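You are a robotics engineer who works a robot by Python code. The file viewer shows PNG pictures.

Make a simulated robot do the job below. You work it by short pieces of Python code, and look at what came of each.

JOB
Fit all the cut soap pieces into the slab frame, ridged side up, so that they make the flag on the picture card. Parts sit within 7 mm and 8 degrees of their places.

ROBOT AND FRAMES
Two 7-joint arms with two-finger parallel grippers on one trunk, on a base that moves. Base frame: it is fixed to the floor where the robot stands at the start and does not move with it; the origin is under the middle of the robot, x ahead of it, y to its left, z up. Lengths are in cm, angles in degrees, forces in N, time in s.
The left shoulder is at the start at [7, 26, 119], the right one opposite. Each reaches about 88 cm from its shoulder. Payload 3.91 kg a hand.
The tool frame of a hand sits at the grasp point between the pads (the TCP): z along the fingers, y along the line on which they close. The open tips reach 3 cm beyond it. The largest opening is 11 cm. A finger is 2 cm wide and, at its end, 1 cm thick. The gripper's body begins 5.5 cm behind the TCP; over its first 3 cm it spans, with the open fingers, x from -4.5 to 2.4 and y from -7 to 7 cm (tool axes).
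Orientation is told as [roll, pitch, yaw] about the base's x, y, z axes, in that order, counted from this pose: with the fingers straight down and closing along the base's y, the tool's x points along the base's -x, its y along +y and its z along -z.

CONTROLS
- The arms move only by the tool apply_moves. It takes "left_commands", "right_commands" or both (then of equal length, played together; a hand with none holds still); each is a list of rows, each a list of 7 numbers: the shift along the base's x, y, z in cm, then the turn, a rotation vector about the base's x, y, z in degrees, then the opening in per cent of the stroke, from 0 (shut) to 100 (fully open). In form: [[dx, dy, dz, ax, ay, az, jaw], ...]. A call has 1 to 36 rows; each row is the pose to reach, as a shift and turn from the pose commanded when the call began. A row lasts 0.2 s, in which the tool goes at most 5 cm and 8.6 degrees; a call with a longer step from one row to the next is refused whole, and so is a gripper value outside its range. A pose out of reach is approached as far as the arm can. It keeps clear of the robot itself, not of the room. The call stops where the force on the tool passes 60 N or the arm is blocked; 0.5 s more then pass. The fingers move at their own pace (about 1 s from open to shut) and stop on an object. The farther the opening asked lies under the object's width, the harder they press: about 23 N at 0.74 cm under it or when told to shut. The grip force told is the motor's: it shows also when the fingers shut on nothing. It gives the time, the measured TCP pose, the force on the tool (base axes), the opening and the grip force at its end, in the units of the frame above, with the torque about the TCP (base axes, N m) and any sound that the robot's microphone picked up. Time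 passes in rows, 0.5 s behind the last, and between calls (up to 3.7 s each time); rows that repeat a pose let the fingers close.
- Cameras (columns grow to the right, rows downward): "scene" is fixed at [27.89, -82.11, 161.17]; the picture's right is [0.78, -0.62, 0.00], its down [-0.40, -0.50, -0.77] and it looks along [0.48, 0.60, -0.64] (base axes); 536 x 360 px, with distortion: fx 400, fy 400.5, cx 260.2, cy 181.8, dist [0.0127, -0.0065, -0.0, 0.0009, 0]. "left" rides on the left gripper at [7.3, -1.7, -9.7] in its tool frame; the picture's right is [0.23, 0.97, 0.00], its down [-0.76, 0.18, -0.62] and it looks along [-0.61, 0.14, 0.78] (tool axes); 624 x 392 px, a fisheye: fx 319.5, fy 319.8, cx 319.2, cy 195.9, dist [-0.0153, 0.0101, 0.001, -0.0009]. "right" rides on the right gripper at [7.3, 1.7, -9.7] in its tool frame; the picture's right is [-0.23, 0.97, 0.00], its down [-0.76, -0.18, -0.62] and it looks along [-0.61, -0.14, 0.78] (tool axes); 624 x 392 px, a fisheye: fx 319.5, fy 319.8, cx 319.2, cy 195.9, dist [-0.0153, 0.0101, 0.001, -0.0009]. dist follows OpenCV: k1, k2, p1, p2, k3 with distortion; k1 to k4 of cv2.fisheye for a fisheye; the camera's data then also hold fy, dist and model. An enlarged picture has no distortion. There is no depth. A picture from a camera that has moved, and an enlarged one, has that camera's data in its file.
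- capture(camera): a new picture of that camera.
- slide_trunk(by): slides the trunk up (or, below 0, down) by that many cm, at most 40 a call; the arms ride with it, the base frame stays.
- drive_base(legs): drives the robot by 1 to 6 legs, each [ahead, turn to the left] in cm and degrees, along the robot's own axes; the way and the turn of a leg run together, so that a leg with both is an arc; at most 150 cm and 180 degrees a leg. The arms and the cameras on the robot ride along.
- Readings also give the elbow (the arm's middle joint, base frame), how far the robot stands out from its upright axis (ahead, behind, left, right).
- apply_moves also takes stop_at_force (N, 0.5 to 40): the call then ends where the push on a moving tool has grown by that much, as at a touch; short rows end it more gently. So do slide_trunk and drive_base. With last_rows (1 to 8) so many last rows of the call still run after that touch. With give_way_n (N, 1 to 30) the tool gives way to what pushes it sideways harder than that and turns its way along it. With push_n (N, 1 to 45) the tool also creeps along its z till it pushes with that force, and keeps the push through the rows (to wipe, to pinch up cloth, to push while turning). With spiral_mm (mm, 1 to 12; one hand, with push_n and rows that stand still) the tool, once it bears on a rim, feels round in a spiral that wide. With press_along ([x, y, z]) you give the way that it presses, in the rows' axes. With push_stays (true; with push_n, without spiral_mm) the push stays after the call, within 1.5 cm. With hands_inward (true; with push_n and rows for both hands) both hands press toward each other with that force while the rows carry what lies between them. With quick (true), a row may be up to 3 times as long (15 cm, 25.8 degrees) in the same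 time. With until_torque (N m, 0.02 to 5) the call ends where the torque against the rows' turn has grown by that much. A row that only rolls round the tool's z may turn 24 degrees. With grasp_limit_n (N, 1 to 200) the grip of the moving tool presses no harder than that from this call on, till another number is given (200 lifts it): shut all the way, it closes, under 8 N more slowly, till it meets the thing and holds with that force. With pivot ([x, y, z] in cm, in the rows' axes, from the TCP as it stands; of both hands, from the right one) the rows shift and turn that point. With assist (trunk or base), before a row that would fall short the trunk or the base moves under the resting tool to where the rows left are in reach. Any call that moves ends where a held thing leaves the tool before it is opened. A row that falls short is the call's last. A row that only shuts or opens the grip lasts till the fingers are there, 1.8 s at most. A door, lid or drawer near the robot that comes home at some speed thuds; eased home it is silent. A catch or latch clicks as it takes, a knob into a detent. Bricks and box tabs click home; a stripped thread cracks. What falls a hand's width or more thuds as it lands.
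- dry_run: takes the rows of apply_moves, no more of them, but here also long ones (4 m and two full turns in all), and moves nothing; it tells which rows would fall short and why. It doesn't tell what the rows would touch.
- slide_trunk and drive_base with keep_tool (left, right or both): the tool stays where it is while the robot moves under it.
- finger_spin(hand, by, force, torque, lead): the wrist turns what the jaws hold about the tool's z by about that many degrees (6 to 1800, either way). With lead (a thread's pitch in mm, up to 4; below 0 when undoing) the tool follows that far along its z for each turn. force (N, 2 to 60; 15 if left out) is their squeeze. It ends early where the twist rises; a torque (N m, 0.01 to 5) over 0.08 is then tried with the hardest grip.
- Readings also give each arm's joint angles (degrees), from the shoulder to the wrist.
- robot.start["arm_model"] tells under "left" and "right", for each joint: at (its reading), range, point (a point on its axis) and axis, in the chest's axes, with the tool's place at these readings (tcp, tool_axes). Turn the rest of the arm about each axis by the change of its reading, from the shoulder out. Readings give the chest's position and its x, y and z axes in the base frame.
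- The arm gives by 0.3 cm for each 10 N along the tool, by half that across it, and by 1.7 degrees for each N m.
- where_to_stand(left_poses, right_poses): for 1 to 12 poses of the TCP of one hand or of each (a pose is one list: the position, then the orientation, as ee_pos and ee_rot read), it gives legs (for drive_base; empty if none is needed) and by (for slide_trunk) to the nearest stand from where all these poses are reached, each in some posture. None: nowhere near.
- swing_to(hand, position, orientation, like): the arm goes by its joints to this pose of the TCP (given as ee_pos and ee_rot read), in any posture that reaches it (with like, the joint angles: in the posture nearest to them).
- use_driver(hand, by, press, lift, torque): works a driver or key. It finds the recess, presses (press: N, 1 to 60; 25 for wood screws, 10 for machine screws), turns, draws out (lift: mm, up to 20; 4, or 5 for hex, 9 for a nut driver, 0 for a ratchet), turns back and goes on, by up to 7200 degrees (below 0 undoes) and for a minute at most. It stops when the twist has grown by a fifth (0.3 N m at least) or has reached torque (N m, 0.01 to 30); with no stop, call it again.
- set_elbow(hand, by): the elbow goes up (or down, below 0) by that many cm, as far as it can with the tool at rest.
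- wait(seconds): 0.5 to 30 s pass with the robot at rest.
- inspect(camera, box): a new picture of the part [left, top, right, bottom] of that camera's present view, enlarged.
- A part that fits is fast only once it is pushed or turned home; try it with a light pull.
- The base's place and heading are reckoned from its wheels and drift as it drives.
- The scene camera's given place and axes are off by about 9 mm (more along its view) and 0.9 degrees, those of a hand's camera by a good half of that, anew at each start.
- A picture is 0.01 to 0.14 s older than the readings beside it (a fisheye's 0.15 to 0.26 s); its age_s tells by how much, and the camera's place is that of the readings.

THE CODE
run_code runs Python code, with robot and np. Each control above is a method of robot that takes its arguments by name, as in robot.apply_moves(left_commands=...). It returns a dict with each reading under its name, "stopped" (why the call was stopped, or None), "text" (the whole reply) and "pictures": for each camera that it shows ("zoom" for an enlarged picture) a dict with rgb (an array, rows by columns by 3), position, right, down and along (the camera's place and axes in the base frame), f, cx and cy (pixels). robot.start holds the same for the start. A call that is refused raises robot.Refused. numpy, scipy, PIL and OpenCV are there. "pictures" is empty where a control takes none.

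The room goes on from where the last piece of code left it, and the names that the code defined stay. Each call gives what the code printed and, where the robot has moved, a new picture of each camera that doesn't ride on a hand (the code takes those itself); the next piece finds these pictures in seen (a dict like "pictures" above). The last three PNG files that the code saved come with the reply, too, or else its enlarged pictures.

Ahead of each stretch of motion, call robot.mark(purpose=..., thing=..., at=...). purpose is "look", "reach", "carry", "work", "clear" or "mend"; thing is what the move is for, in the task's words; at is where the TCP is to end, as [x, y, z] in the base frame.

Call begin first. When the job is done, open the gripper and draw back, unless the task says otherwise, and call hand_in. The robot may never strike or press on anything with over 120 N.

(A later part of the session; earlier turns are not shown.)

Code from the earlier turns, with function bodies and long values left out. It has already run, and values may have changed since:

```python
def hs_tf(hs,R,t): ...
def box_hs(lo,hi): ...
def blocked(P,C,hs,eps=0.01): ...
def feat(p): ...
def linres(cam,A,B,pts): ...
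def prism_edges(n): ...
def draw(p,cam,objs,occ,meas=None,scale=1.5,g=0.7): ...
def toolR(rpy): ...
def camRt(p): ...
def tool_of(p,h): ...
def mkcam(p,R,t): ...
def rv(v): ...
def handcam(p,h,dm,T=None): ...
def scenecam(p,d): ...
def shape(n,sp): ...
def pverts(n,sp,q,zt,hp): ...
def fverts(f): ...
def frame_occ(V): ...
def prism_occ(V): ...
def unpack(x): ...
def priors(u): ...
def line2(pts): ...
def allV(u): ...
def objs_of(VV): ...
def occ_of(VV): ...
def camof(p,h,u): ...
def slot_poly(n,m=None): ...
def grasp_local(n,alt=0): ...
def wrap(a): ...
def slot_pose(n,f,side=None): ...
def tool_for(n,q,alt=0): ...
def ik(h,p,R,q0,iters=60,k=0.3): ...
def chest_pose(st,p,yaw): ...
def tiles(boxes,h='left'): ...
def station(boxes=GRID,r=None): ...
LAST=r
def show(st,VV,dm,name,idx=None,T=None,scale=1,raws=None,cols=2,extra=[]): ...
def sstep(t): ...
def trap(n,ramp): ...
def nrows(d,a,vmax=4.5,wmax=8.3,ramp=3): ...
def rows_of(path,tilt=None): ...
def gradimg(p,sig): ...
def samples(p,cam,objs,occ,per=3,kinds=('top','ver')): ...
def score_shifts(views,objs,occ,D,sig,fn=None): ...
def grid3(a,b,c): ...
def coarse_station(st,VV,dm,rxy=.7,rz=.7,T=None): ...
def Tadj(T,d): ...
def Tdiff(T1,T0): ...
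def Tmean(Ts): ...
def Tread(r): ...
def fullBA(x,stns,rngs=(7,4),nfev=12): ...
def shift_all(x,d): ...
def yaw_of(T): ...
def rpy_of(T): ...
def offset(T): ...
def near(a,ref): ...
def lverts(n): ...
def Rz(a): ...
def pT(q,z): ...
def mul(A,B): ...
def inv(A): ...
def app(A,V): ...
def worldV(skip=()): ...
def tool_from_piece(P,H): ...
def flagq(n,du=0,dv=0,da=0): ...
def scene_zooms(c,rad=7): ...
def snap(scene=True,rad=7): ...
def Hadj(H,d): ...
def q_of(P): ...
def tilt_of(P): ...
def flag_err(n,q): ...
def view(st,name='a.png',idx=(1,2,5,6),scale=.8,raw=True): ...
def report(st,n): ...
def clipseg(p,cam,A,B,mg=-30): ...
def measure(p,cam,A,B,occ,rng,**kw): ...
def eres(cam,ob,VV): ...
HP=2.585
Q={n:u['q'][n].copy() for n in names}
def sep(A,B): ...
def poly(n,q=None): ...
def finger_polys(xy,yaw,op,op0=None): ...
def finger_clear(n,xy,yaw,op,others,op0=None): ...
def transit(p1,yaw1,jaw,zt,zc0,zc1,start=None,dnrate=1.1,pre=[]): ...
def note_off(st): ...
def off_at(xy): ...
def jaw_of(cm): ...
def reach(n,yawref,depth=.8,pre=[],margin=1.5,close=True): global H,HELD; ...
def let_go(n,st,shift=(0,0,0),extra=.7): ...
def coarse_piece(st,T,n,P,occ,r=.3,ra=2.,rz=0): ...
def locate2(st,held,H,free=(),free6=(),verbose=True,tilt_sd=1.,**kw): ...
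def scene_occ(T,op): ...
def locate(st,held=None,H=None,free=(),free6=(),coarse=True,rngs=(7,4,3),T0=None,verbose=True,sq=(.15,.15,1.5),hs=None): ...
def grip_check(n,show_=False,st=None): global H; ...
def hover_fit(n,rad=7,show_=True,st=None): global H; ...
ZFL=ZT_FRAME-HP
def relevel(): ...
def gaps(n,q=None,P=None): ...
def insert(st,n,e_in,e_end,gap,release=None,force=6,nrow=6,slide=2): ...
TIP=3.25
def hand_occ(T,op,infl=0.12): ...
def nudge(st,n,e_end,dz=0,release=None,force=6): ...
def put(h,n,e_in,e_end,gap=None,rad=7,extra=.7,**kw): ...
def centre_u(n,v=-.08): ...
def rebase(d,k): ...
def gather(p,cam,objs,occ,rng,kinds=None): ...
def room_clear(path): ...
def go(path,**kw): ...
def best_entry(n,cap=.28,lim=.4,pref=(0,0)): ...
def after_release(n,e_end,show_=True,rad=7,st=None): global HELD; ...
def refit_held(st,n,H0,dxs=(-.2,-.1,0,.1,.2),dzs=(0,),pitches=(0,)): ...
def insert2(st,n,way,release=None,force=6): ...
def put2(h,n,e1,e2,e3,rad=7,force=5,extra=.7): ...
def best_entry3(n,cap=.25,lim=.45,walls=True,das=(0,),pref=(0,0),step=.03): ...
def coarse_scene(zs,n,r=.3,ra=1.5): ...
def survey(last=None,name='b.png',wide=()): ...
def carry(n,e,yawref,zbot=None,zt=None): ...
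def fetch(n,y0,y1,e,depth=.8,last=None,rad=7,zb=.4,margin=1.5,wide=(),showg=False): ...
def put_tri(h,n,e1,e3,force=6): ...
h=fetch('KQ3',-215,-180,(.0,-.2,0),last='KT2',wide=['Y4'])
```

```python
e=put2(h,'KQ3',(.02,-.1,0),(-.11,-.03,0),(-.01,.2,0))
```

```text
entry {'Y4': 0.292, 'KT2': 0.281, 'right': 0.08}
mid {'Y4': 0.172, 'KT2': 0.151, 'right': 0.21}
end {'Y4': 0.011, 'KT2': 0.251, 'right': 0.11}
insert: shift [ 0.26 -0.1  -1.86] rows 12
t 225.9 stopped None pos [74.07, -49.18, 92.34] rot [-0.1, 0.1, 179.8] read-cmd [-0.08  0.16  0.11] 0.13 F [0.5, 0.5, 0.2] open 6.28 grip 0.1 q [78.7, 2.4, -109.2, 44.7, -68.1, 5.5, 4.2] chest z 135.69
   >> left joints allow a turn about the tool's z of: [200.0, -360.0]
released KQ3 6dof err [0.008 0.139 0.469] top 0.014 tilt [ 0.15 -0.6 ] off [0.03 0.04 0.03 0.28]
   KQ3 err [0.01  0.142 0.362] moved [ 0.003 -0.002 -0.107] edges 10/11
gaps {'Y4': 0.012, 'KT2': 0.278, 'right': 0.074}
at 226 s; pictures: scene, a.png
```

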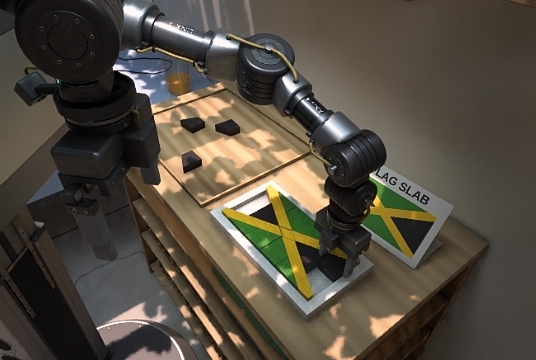

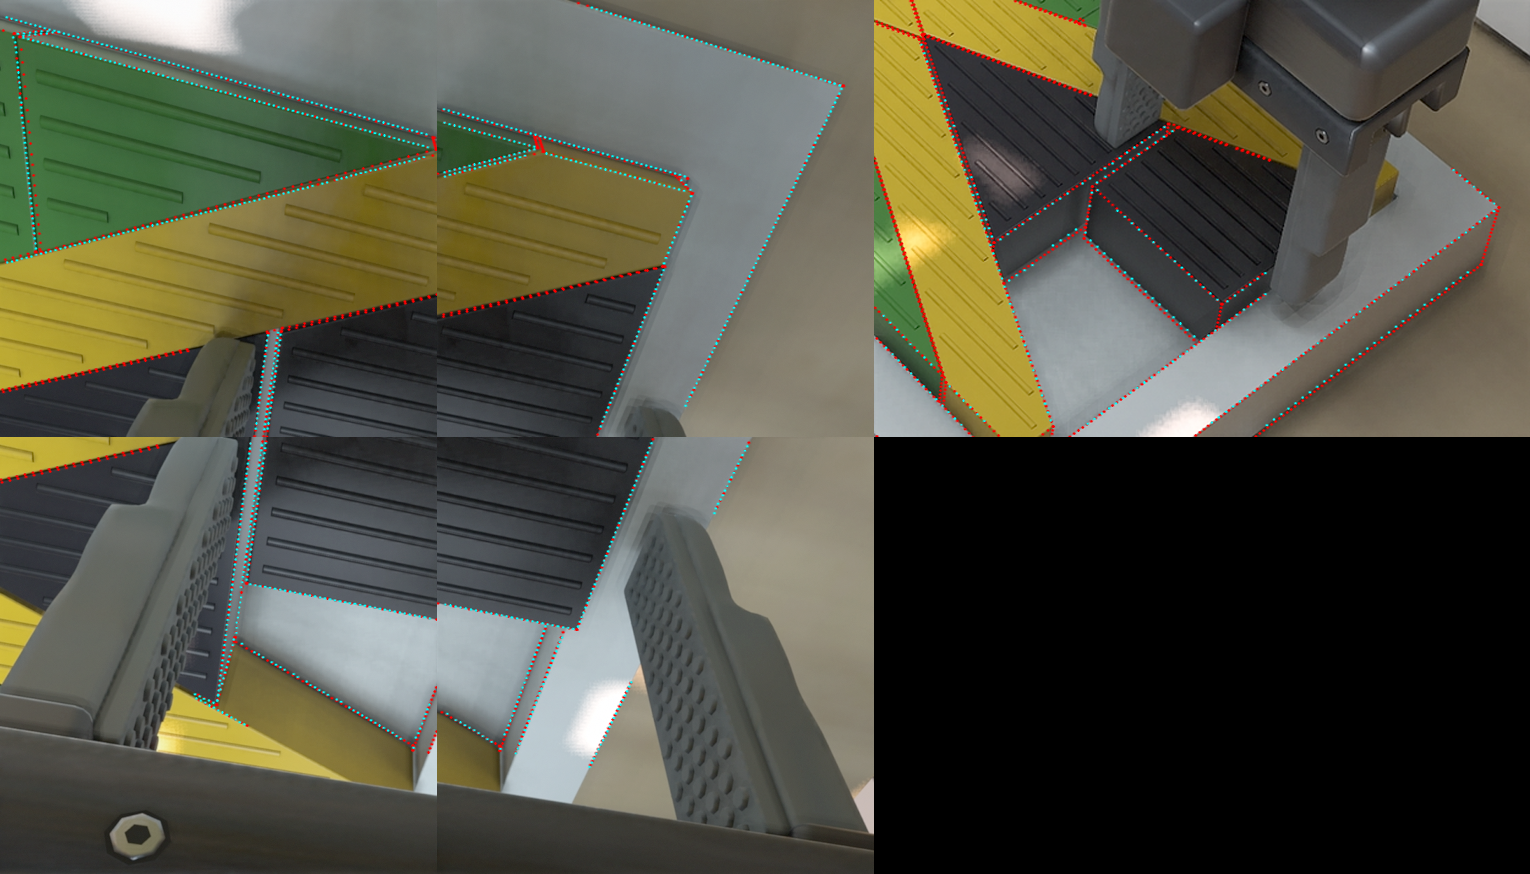

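```python
h=fetch('KQ4',-179,-180,lambda:best_entry3('KQ4',walls=False,cap=.22),last='KQ3',depth=.75)
b1=best_entry3('KQ4',walls=False,cap=.22,step=.02); b2=best_entry3('KQ4',step=.02); print(b1,gaps('KQ4',flagq('KQ4',*b1)),b2,gaps('KQ4',flagq('KQ4',*b2)))
```

```text
pick KQ4 [68.84  4.63] -179.3 width 5.4 finger clearance (np.float64(8.83), 'KQ2')
rows 21
t 231.3 stopped None pos [68.91, 4.78, 90.65] rot [0.2, 0.0, -179.1] read-cmd [-0.01  0.11  0.1 ] 0.24 F [0.1, -0.3, -0.2] open 5.39 grip 10.6 q [58.5, 84.2, -116.3, 132.7, -42.3, -37.5, -8.2] chest z 135.9
   >> left joints allow a turn about the tool's z of: [160.0, -180.0]
grip: piece moved [-0.04  0.08  0.29] depth 0.41 edges 11/12 off [-0.02  0.06  0.07  0.15] rpy [ 1.1000e-01 -7.0000e-02 -1.7919e+02]
survey: scene shift [-0.007  0.003  0.002] F edges 23 24
  last KQ3 top vs level 0.003 tilt [ 0.66 -0.66]
   YD err [-0.188 -0.035 -0.377] moved [ 0.051 -0.012 -0.115] edges 8/8
   KQ3 err [0.03  0.148 0.122] moved [ 0.006 -0.02  -0.24 ] edges 9/10
true depth 0.66
carry KQ4 rows 23 to [ 69.17 -49.49  94.39] -180.5
t 236.1 stopped None pos [69.15, -49.54, 94.45] rot [0.0, 0.1, 179.5] read-cmd [-0.02 -0.05  0.06] 0.15 F [-0.3, 0.4, -0.7] open 5.39 grip 11.0 q [82.9, 2.5, -111.4, 59.2, -67.7, 4.6, 17.3] chest z 135.63
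   >> left joints allow a turn about the tool's z of: [210.0, -170.0]
hover: tool-read [-0.02 -0.09 -0.04  0.09 -0.16  0.13] slip [ 0.1   0.05  0.04 -0.01 -0.    0.02] depth 0.39 scene [-0.01 -0.01 -0.  ]
  edges {'Y1': '9/9', 'Y2': '1/1', 'YD': '2/2', 'Y3': '3/3', 'GT1': '2/2', 'GQ1': '6/6', 'GQ2': '7/8', 'GQ4': '2/2', 'KT1': '1/1', 'KT2': '5/5', 'F': '14/15', 'GT2': '5/5', 'KQ3': '5/5', 'KQ4': '17/18', 'Y4': '1/1'}
   GQ1 moved [ 0.01  -0.026 -0.086] err [0.077 0.029 0.212]
   YD moved [-0.033 -0.007 -0.01 ] err [-0.195 -0.003 -0.387]
   KT2 moved [ 0.009 -0.036 -0.2  ] err [-0.166  0.065  0.004]
err [ 0.409 -0.036 -0.143] tilt [ 0.2  -0.31] bottom over floor 3.183 off [ 0.033 -0.135  0.245  0.022]
hover gaps {'Y1': 0.339, 'KT2': 0.672, 'KQ3': 0.173, 'right': -0.315}
(0.23, 0.01, 0.0) {'Y1': 0.227, 'KT2': 0.496, 'KQ3': 0.225, 'right': -0.13} (-0.05, -0.05, 0.0) {'Y1': 0.156, 'KT2': 0.216, 'KQ3': 0.165, 'right': 0.15}
at 236 s; pictures: scene, b.png, a.png
```

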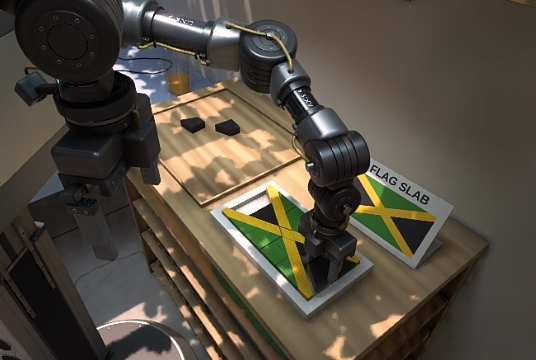

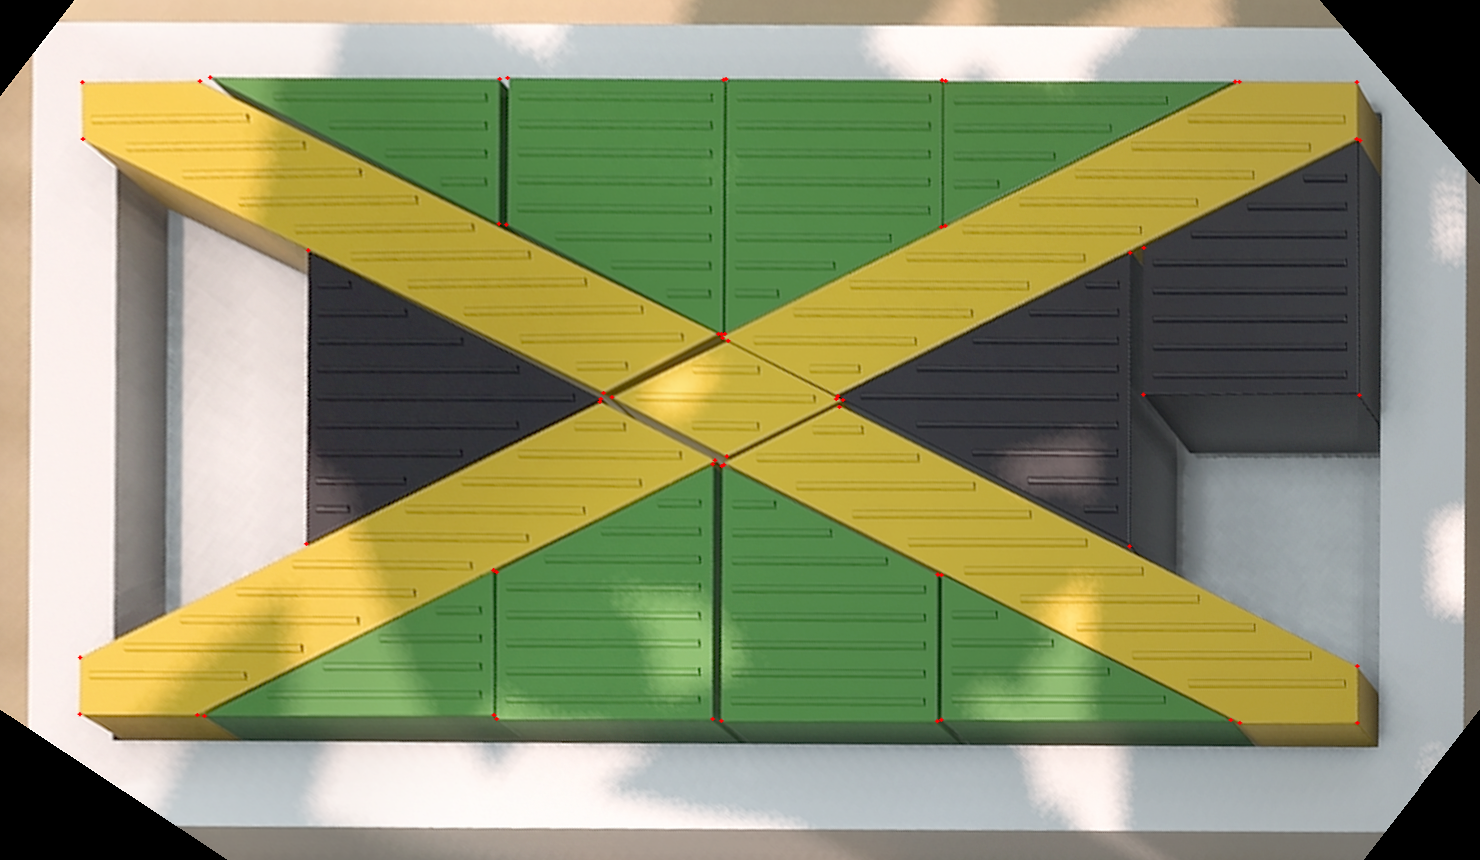

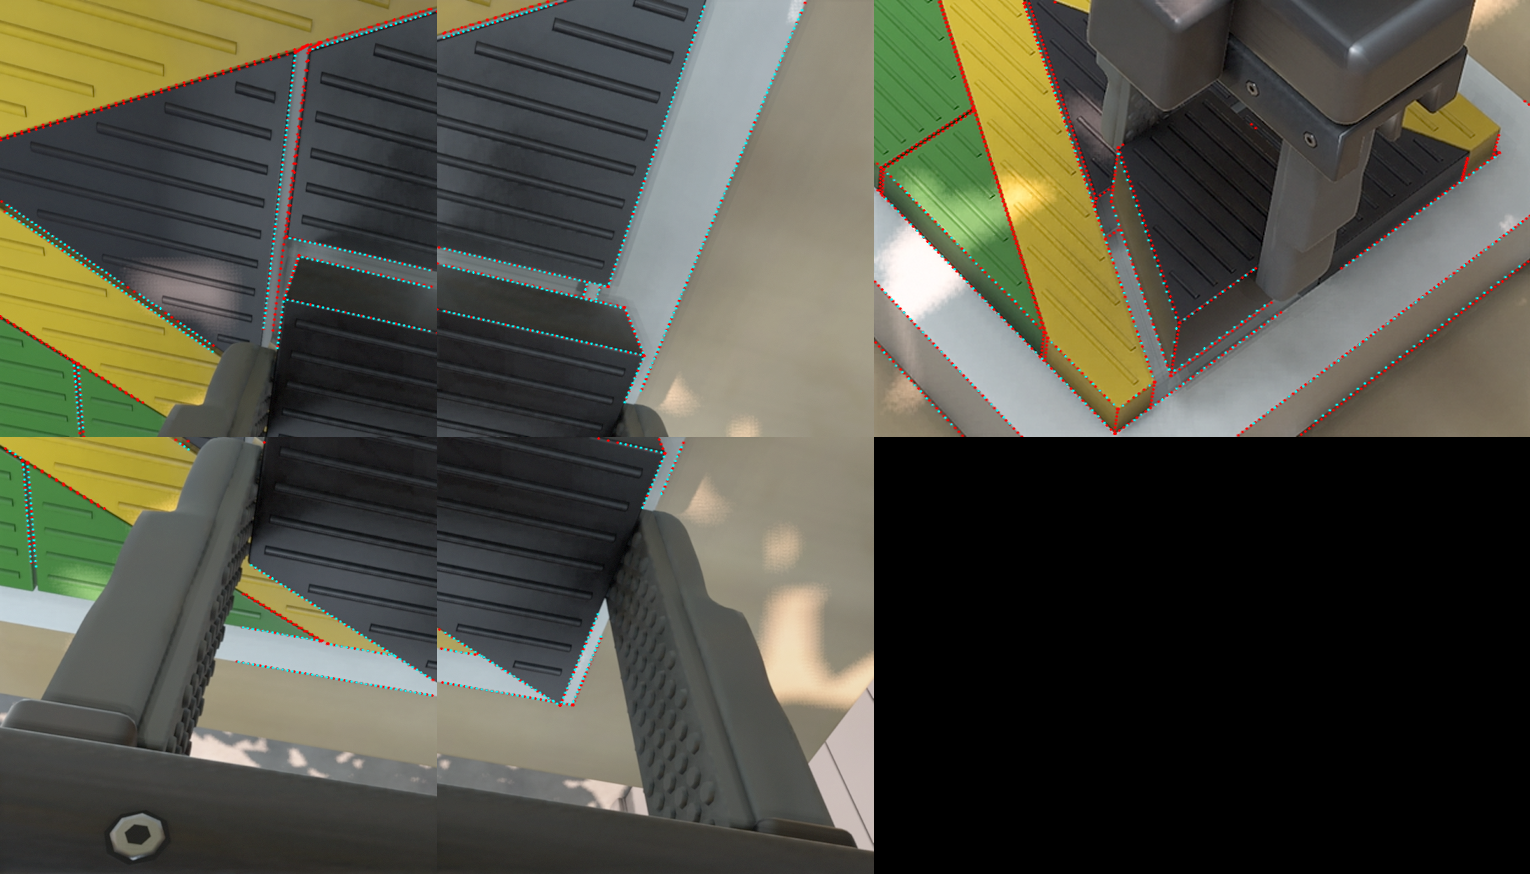

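```python
def put2(h,n,e1,e2,e3,rad=7,force=5,extra=.7):
    e1,e2,e3=map(lambda e:np.array(e,float),(e1,e2,e3)); P=h['Ps'][n]; e0=flag_err(n,q_of(P)); z0=P[1][2]-HP-ZFL
    lag=max(0,min(.2,(h['Tf'][1]-h['cmd']['p'])[2]-.05)); gap=TIP-h['H'][1][2]+.22+lag
    for nm,e in(('entry',e1),('mid',e2),('end',e3)): print(nm,gaps(n,flagq(n,*e)))
    way=[((e0+2*e1)/3,z0-.05),(e1,z0-.2),(e1,2.55+lag),(e1*.9+e2*.1,2.2+lag),((e1+e2)/2,1.95+lag),(e2,1.72+lag),(e2,(1.72+lag+gap)/2),(e2*.7+e3*.3,gap+.04),(e2*.2+e3*.8,gap),(e3,gap)]
    if np.linalg.norm(e3-e2)<.1: way=way[:-2]+[(e3,gap)]
    r=insert2(h,n,way,release=jaw_of(LAST['left_opening']+extra),force=force)
    if r['stopped'] is None:
        e=after_release(n,e3,rad=rad); print('gaps',gaps(n)); return e
e=put2(h,'KQ4',(.3,.02,0),(-.11,-.06,0),(-.07,-.04,0))
```

```text
entry {'Y1': 0.249, 'KT2': 0.566, 'KQ3': 0.236, 'right': -0.2}
mid {'Y1': 0.138, 'KT2': 0.156, 'KQ3': 0.155, 'right': 0.21}
end {'Y1': 0.138, 'KT2': 0.196, 'KQ3': 0.175, 'right': 0.17}
insert: shift [ 0.01  0.48 -2.13] rows 11
t 238.9 stopped None pos [69.01, -49.07, 92.26] rot [0.0, 0.1, 179.6] read-cmd [-0.16 -0.06 -0.  ] 0.1 F [0.5, 0.3, -1.0] open 6.1 grip 0.2 q [80.7, 2.4, -112.1, 57.9, -66.0, 3.5, 16.5] chest z 135.63
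   >> left joints allow a turn about the tool's z of: [210.0, -170.0]
released KQ4 6dof err [-0.129  0.008  0.05 ] top -0.027 tilt [ 0.02 -0.6 ] off [-0.08 -0.1  -0.   -0.04]
   KQ4 err [-0.128  0.006  0.186] moved [ 0.002 -0.001  0.136] edges 8/9
gaps {'Y1': 0.104, 'KT2': 0.123, 'KQ3': 0.232, 'right': 0.216}
at 239 s; pictures: scene, a.png
```

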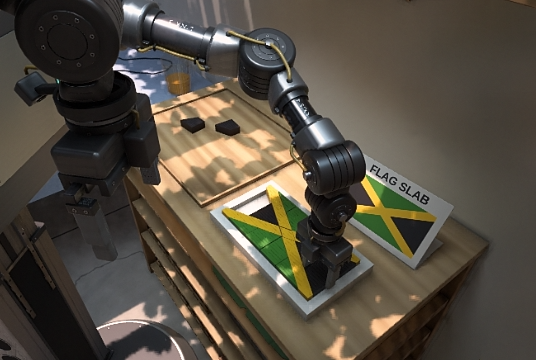

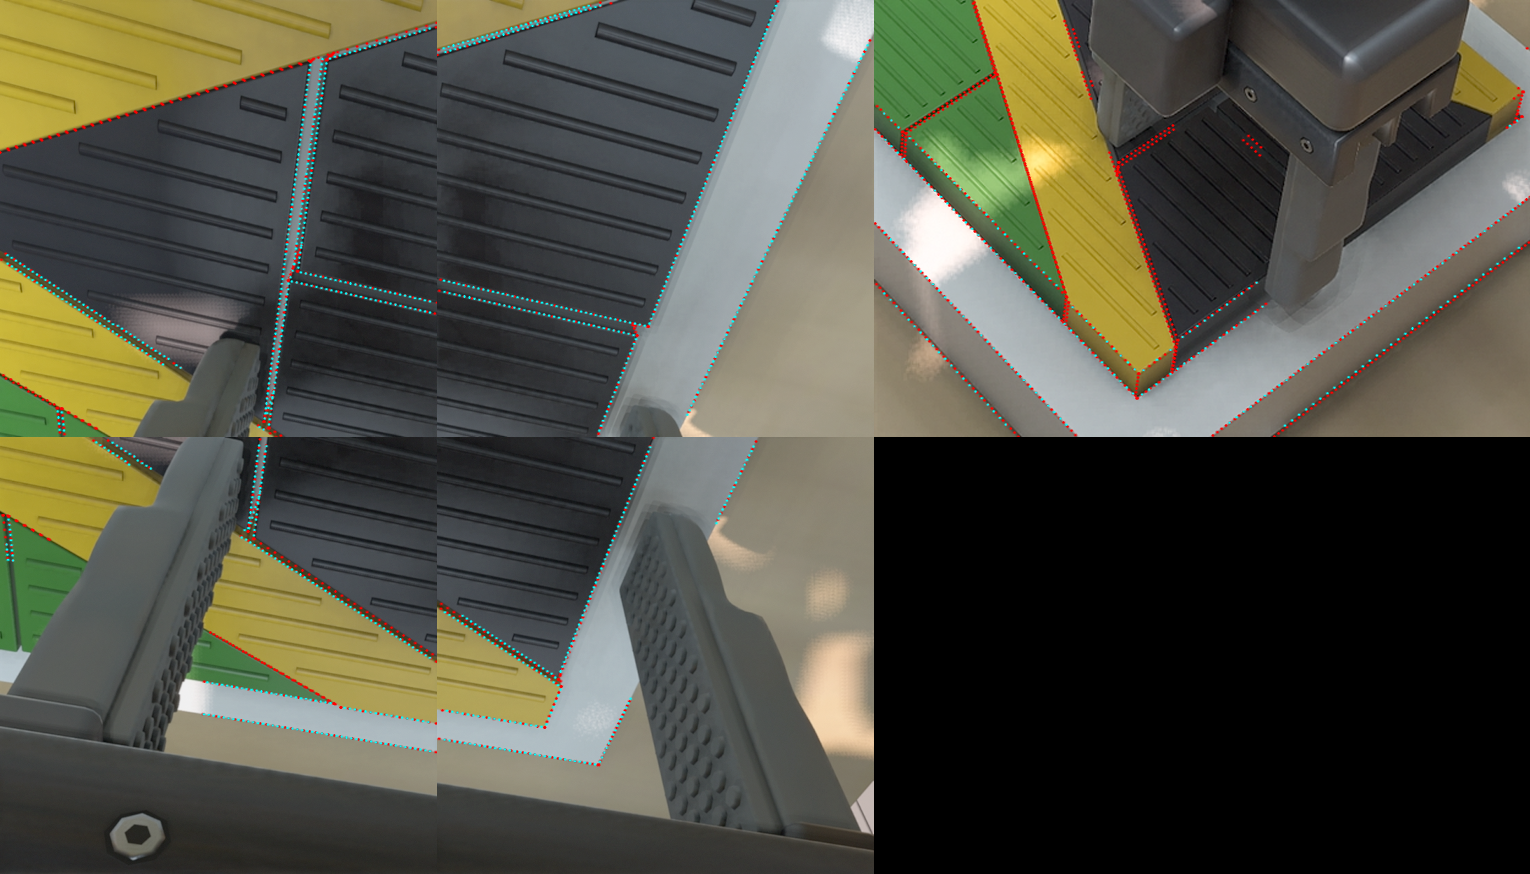

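```python
h=fetch('KQ2',-84,-180,(.05,-.28,0),last='KQ4',depth=.8); print(gaps('KQ2',flagq('KQ2',0,0)),{m:(flag_err(m,Q[m]).round(2),gaps(m)) for m in('Y3','Y2','KT1')})
```

```text
pick KQ2 [79.93 20.74] -84.0 width 5.4 finger clearance (np.float64(5.36), 'KQ1')
rows 25
t 245.3 stopped None pos [79.91, 20.64, 90.53] rot [0.0, 0.1, -84.2] read-cmd [-0.11 -0.08  0.08] -0.14 F [1.1, -1.0, 0.6] open 5.39 grip 11.0 q [68.9, 104.0, -124.3, 107.3, -35.6, -9.2, 51.6] chest z 135.65
   >> left joints allow a turn about the tool's z of: [220.0, -120.0]
grip: piece moved [-0.12 -0.11 -0.11] depth 0.51 edges 13/13 off [-0.22 -0.15  0.08 -0.2 ] rpy [ 8.000e-02  2.000e-01 -8.425e+01]
survey: scene shift [-0.006  0.003  0.001] F edges 23 24
  last KQ4 top vs level 0.008 tilt [ 0.15 -0.12]
   GQ1 err [0.098 0.039 0.323] moved [-0.008  0.043  0.112] edges 6/6
   KQ3 err [0.036 0.18  0.424] moved [ 0.047 -0.027  0.121] edges 6/6
   KQ4 err [-0.107 -0.042  0.101] moved [ 0.047 -0.022 -0.085] edges 3/3
true depth 0.76
carry KQ2 rows 22 to [ 73.76 -22.65  94.28] -180.4
t 250.0 stopped None pos [73.69, -22.57, 94.27] rot [0.4, 0.0, 179.5] read-cmd [-0.07  0.08 -0.01] 0.03 F [-0.2, 0.4, -0.2] open 5.39 grip 11.1 q [79.4, 45.2, -107.8, 114.1, -69.2, -17.1, 25.5] chest z 135.71
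   >> left joints allow a turn about the tool's z of: [200.0, -150.0]
hover: tool-read [ 0.03  0.03  0.07  0.01  0.02 -0.05] slip [ 0.05 -0.17  0.02 -0.01  0.01  0.01] depth 0.50 scene [-0.02  0.   -0.01]
  edges {'Y3': '10/10', 'F': '12/16', 'KQ2': '19/20', 'GT3': '7/7', 'GQ3': '7/7', 'KT1': '10/11', 'GT4': '1/1', 'GQ4': '4/4', 'Y2': '7/7', 'GQ1': '2/2', 'Y1': '1/1', 'YD': '2/2', 'GQ2': '1/1', 'KQ3': '2/2', 'KQ4': '1/1', 'GT1': '1/1'}
   GQ1 moved [0.046 0.006 0.082] err [ 0.104 -0.008  0.405]
   GQ3 moved [-0.023 -0.04   0.082] err [-0.131  0.042 -0.109]
   KT1 moved [-0.029 -0.002  0.329] err [-0.136  0.011  0.261]
err [ 0.191 -0.289  0.047] tilt [-0.2   0.42] bottom over floor 2.994 off [0.01  0.112 0.051 0.146]
hover gaps {'Y3': 0.356, 'KT1': 0.412, 'left': -0.094}
{'Y3': 0.009, 'KT1': 0.219, 'left': 0.1} {'Y3': (array([-0.02,  0.03,  0.92]), {'GT3': 0.051, 'GQ4': 0.194, 'GQ3': 0.017, 'Y4': 0.166, 'YD': 0.2, 'Y2': 0.252, 'KT1': 0.076, 'far': 0.146, 'left': 0.058}), 'Y2': (array([ 0.01,  0.  , -0.12]), {'GT1': 0.02, 'GQ1': 0.002, 'GQ2': 0.196, 'Y3': 0.252, 'Y1': 0.172, 'YD': 0.233, 'KT1': 0.007, 'near': 0.109, 'left': 0.086}), 'KT1': (array([-0.14,  0.01,  0.26]), {'Y3': 0.076, 'YD': 0.168, 'Y2': 0.007})}
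at 250 s; pictures: scene, b.png, a.png
```

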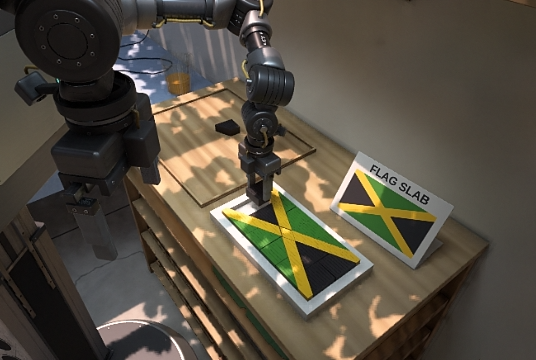

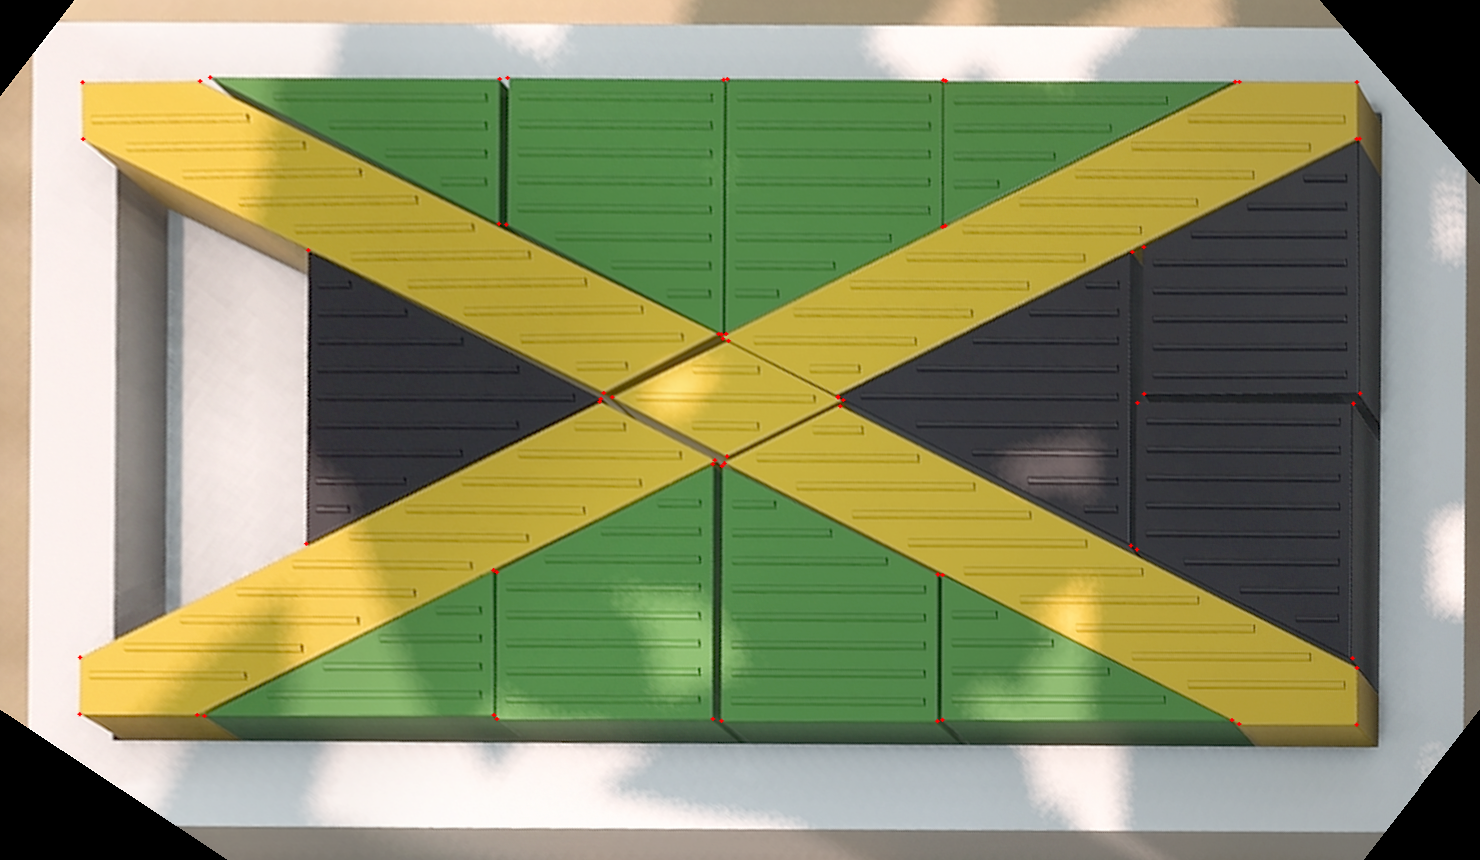

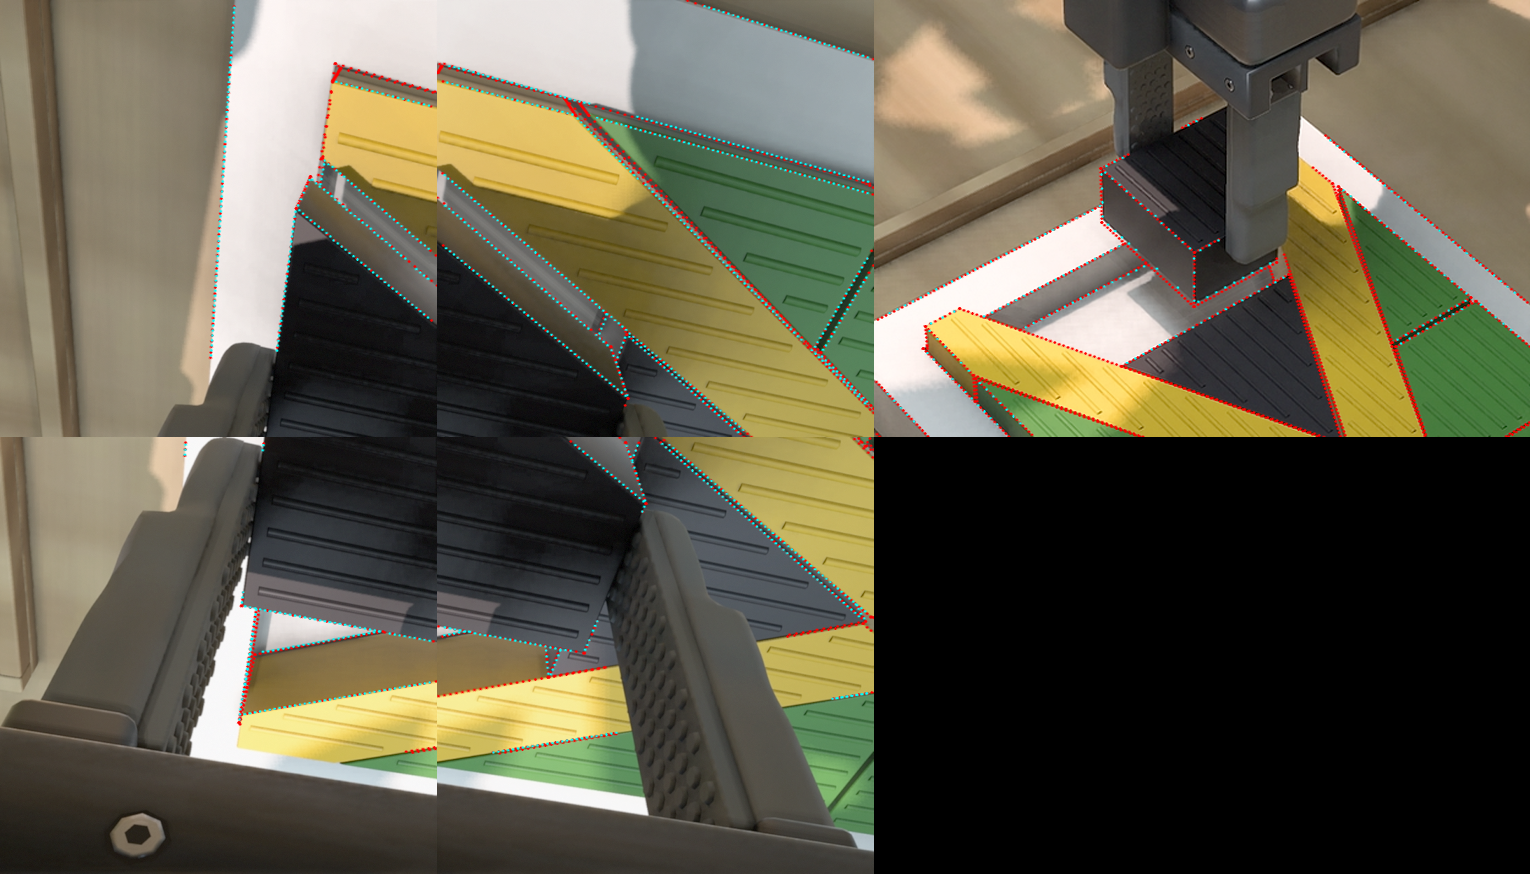

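```python
e=put2(h,'KQ2',(.1,-.25,0),(-.1,-.18,0),(-.01,.16,0),force=6)
```

```text
entry {'Y3': 0.278, 'KT1': 0.32, 'left': 0.0}
mid {'Y3': 0.128, 'KT1': 0.12, 'left': 0.2}
end {'Y3': -0.139, 'KT1': 0.209, 'left': 0.11}
insert: shift [ 0.45 -0.2  -2.02] rows 12
t 253.2 stopped None pos [74.0, -22.84, 92.28] rot [0.0, 0.3, 179.6] read-cmd [-0.21  0.01  0.02] 0.18 F [-0.4, -0.4, -0.3] open 6.34 grip 0.0 q [76.9, 43.9, -108.1, 110.6, -67.5, -18.4, 23.1] chest z 135.71
   >> left joints allow a turn about the tool's z of: [200.0, -150.0]
released KQ2 6dof err [-0.194  0.051  0.035] top -0.015 tilt [0.07 0.47] off [-0.16 -0.07  0.01  0.2 ]
   KT1 err [-0.204  0.023  0.052] moved [-0.012 -0.068 -0.21 ] edges 7/8
   KQ2 err [-0.194  0.053 -0.072] moved [ 0.002 -0.001 -0.107] edges 12/12
gaps {'Y3': -0.088, 'KT1': 0.105, 'left': 0.291}
at 253 s; pictures: scene, a.png
```

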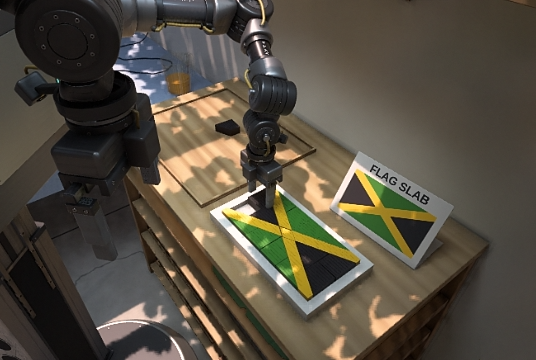

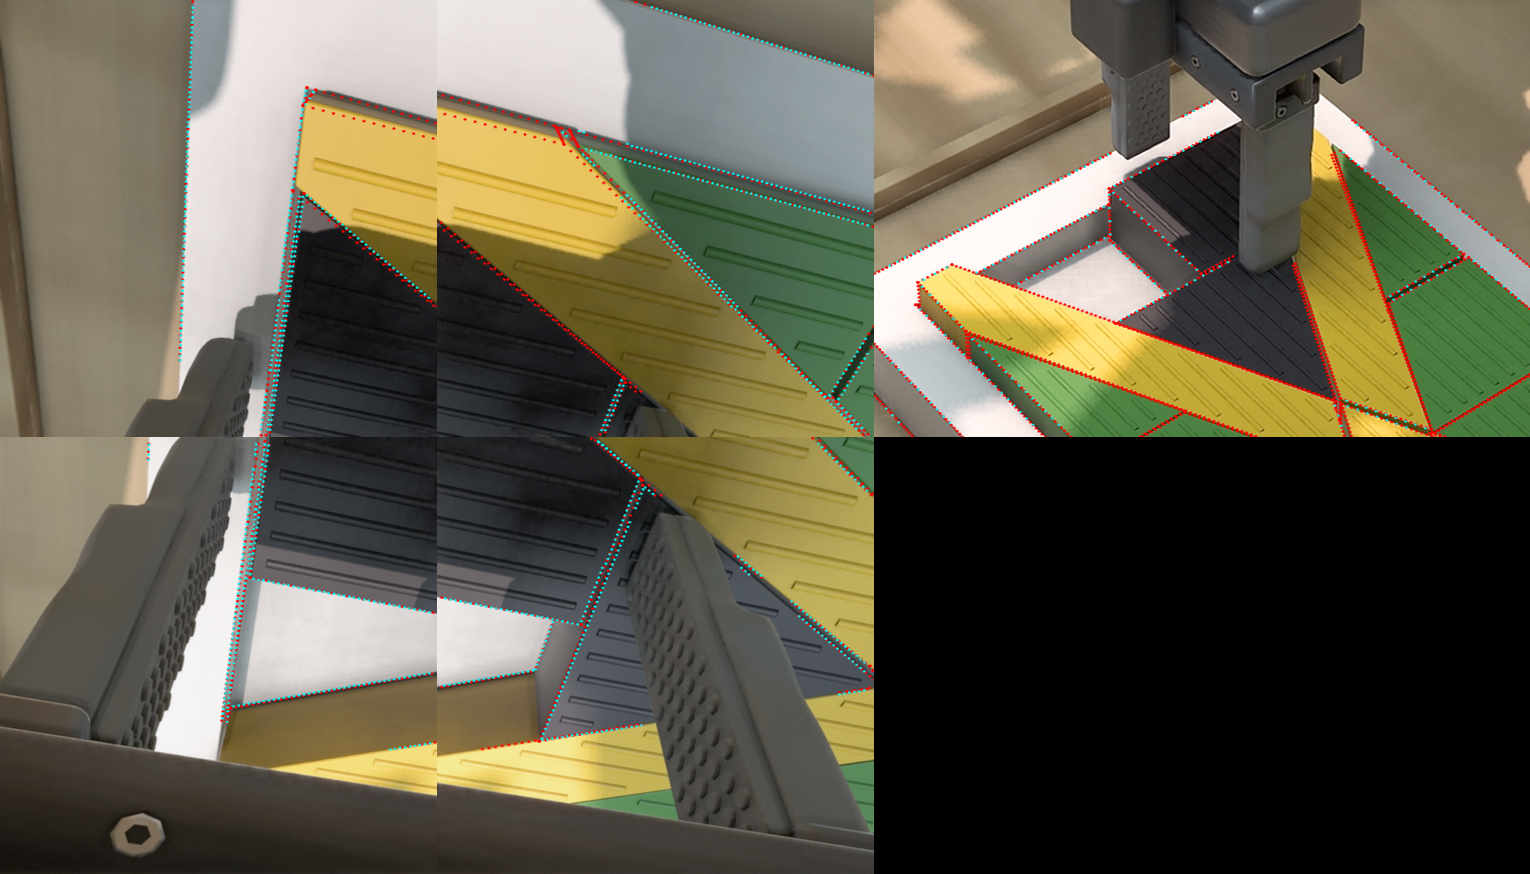

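```python
Q['Y3']=flagq('Y3',-.03,.1,.35)
h=fetch('KQ1',-185,-180,lambda:best_entry3('KQ1',walls=False,cap=.22,lim=.48),last='KQ2',depth=.78,wide=['Y3'])
b1=best_entry3('KQ1',walls=False,cap=.22,step=.02,lim=.5); b2=best_entry3('KQ1',step=.02); print(b1,gaps('KQ1',flagq('KQ1',*b1)),b2,gaps('KQ1',flagq('KQ1',*b2)))
```

```text
pick KQ1 [88.12 11.78] -185.0 width 5.4 finger clearance (9, '-')
rows 17
t 257.7 stopped None pos [88.24, 11.9, 90.54] rot [0.0, -0.3, 174.9] read-cmd [0.01 0.09 0.08] -0.12 F [-0.7, -0.7, 1.2] open 5.38 grip 11.4 q [67.3, 90.0, -111.8, 96.8, -45.9, -4.5, -41.2] chest z 135.89
   >> left joints allow a turn about the tool's z of: [130.0, -210.0]
grip: piece moved [-0.04  0.05 -0.03] depth 0.49 edges 12/13 off [-0.02  0.02  0.09 -0.12] rpy [ 3.0000e-02 -3.5000e-01  1.7491e+02]
survey: scene shift [-0.006  0.004  0.002] F edges 23 24
  last KQ2 top vs level 0.005 tilt [-0.28  0.43]
   GQ1 err [0.104 0.036 0.335] moved [-0.044  0.    -0.07 ] edges 6/6
   KQ2 err [-0.194  0.06   0.095] moved [0.007 0.001 0.167] edges 4/4
true depth 0.74
carry KQ1 rows 19 to [ 69.27 -22.22  94.31] -180.4
t 261.8 stopped None pos [69.23, -22.13, 94.44] rot [0.0, -0.1, 179.4] read-cmd [-0.04  0.09  0.13] -0.08 F [-0.8, 1.0, 0.0] open 5.38 grip 11.3 q [80.8, 40.8, -112.2, 121.1, -68.8, -20.2, 36.2] chest z 135.63
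   >> left joints allow a turn about the tool's z of: [210.0, -130.0]
hover: tool-read [-0.03 -0.03  0.05  0.08 -0.09 -0.02] slip [ 0.05 -0.29  0.1   0.01  0.01  0.01] depth 0.48 scene [-0.01 -0.02 -0.  ]
  edges {'KQ2': '8/8', 'F': '14/15', 'KQ1': '18/19', 'Y3': '10/10', 'GT3': '4/4', 'KT1': '4/4', 'Y1': '4/4', 'Y2': '8/8', 'YD': '7/7', 'GQ1': '2/3', 'GQ2': '3/3', 'GQ3': '4/4', 'GQ4': '1/1', 'KQ3': '2/2', 'KQ4': '3/3', 'KT2': '3/3', 'GT1': '4/4', 'GT2': '1/1'}
   Y2 moved [-0.011 -0.034 -0.063] err [-0.014  0.006 -0.086]
err [ 0.526 -0.024 -0.292] tilt [0.04 0.02] bottom over floor 3.035 off [ 0.067  0.032  0.091 -0.056]
hover gaps {'Y2': 0.354, 'KQ2': 0.107, 'left': -0.445}
(0.44, 0.08, 0.0) {'Y2': 0.225, 'KT1': 0.756, 'KQ2': 0.22, 'left': -0.34} (-0.01, -0.03, 0.0) {'Y2': 0.123, 'KT1': 0.306, 'KQ2': 0.11, 'left': 0.11}
at 262 s; pictures: scene, b.png, a.png
```

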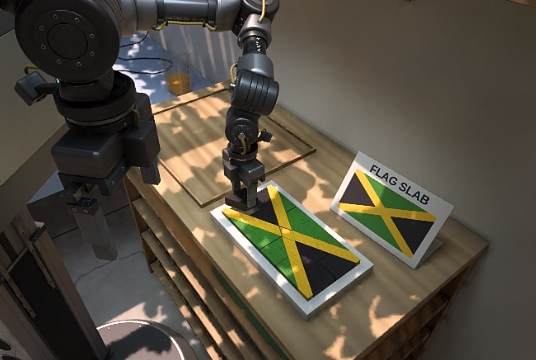

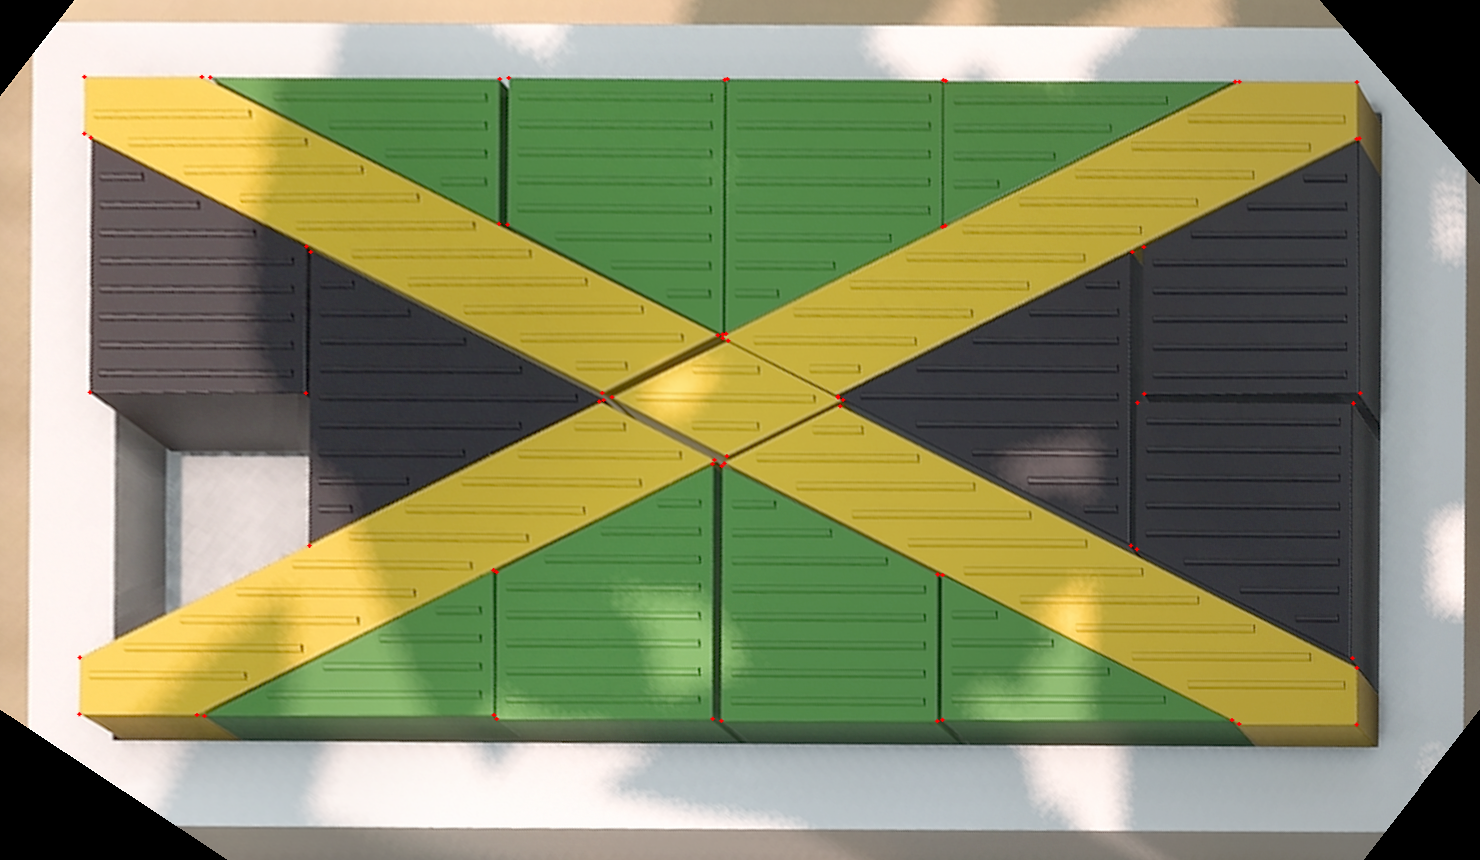

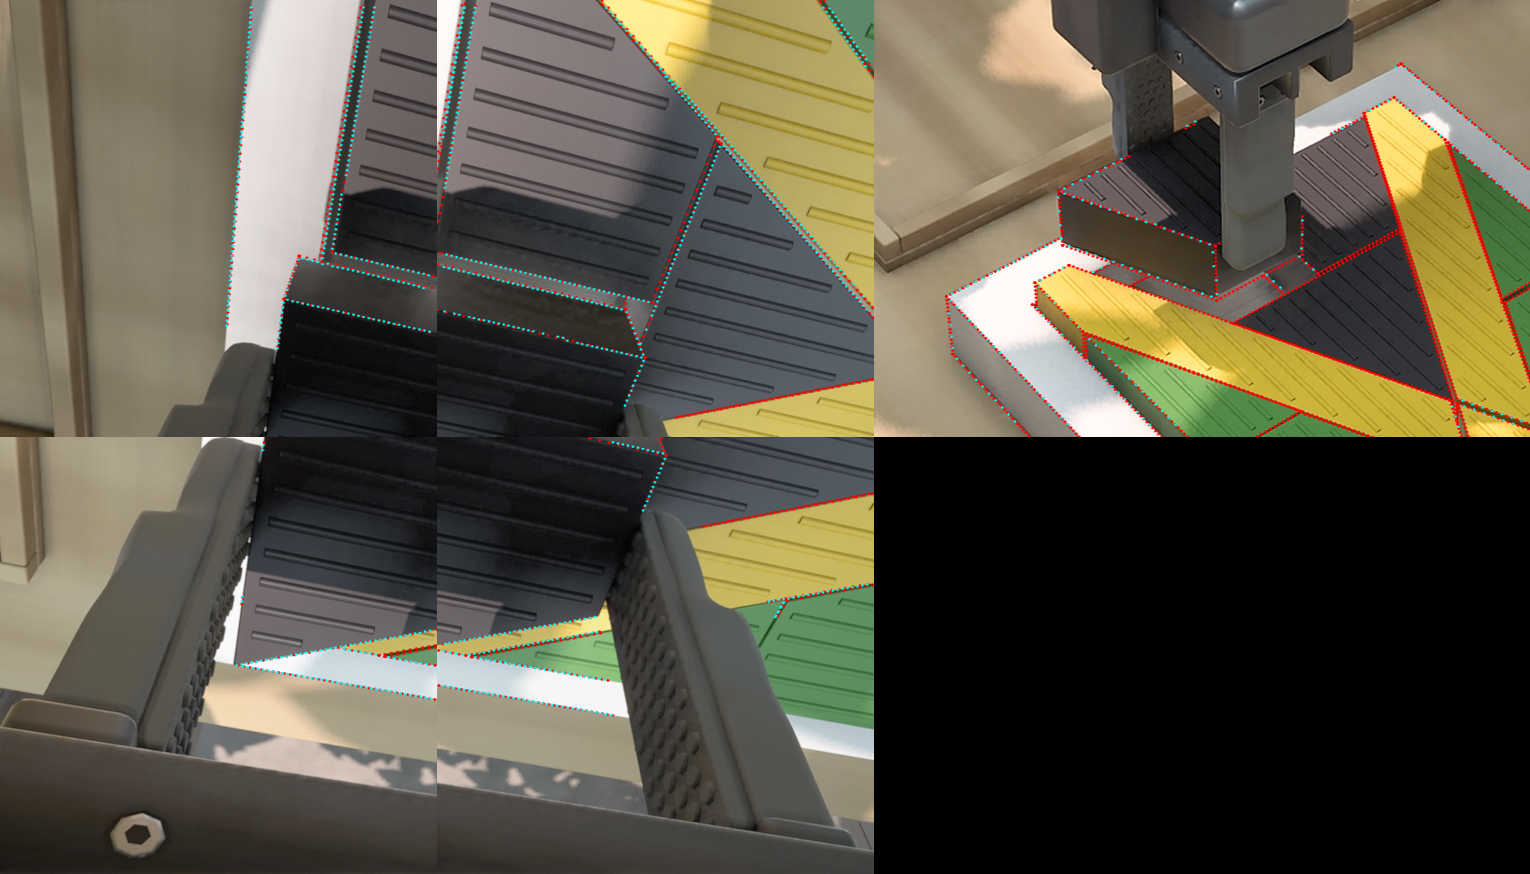

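```python
e=put2(h,'KQ1',(.48,.09,0),(-.1,-.05,0),(-.06,-.04,0))
```

```text
entry {'Y2': 0.234, 'KT1': 0.796, 'KQ2': 0.23, 'left': -0.38}
mid {'Y2': 0.1, 'KT1': 0.216, 'KQ2': 0.09, 'left': 0.2}
end {'Y2': 0.109, 'KT1': 0.256, 'KQ2': 0.1, 'left': 0.16}
insert: shift [ 0.01 -0.58 -2.05] rows 11
t 264.8 stopped None pos [69.26, -22.76, 92.24] rot [0.0, -0.1, 179.8] read-cmd [-0.02  0.05 -0.02] 0.03 F [-0.3, -0.2, 0.8] open 6.26 grip 0.2 q [78.0, 39.7, -112.2, 117.3, -66.9, -21.5, 33.7] chest z 135.63
   >> left joints allow a turn about the tool's z of: [210.0, -140.0]
released KQ1 6dof err [-0.018 -0.074  0.317] top -0.010 tilt [0.28 0.29] off [ 0.06  0.01 -0.01  0.13]
   KQ1 err [-0.013 -0.075  0.446] moved [0.002 0.005 0.128] edges 8/8
gaps {'Y2': 0.14, 'KT1': 0.277, 'KQ2': 0.053, 'left': 0.093}
at 265 s; pictures: scene, a.png
```

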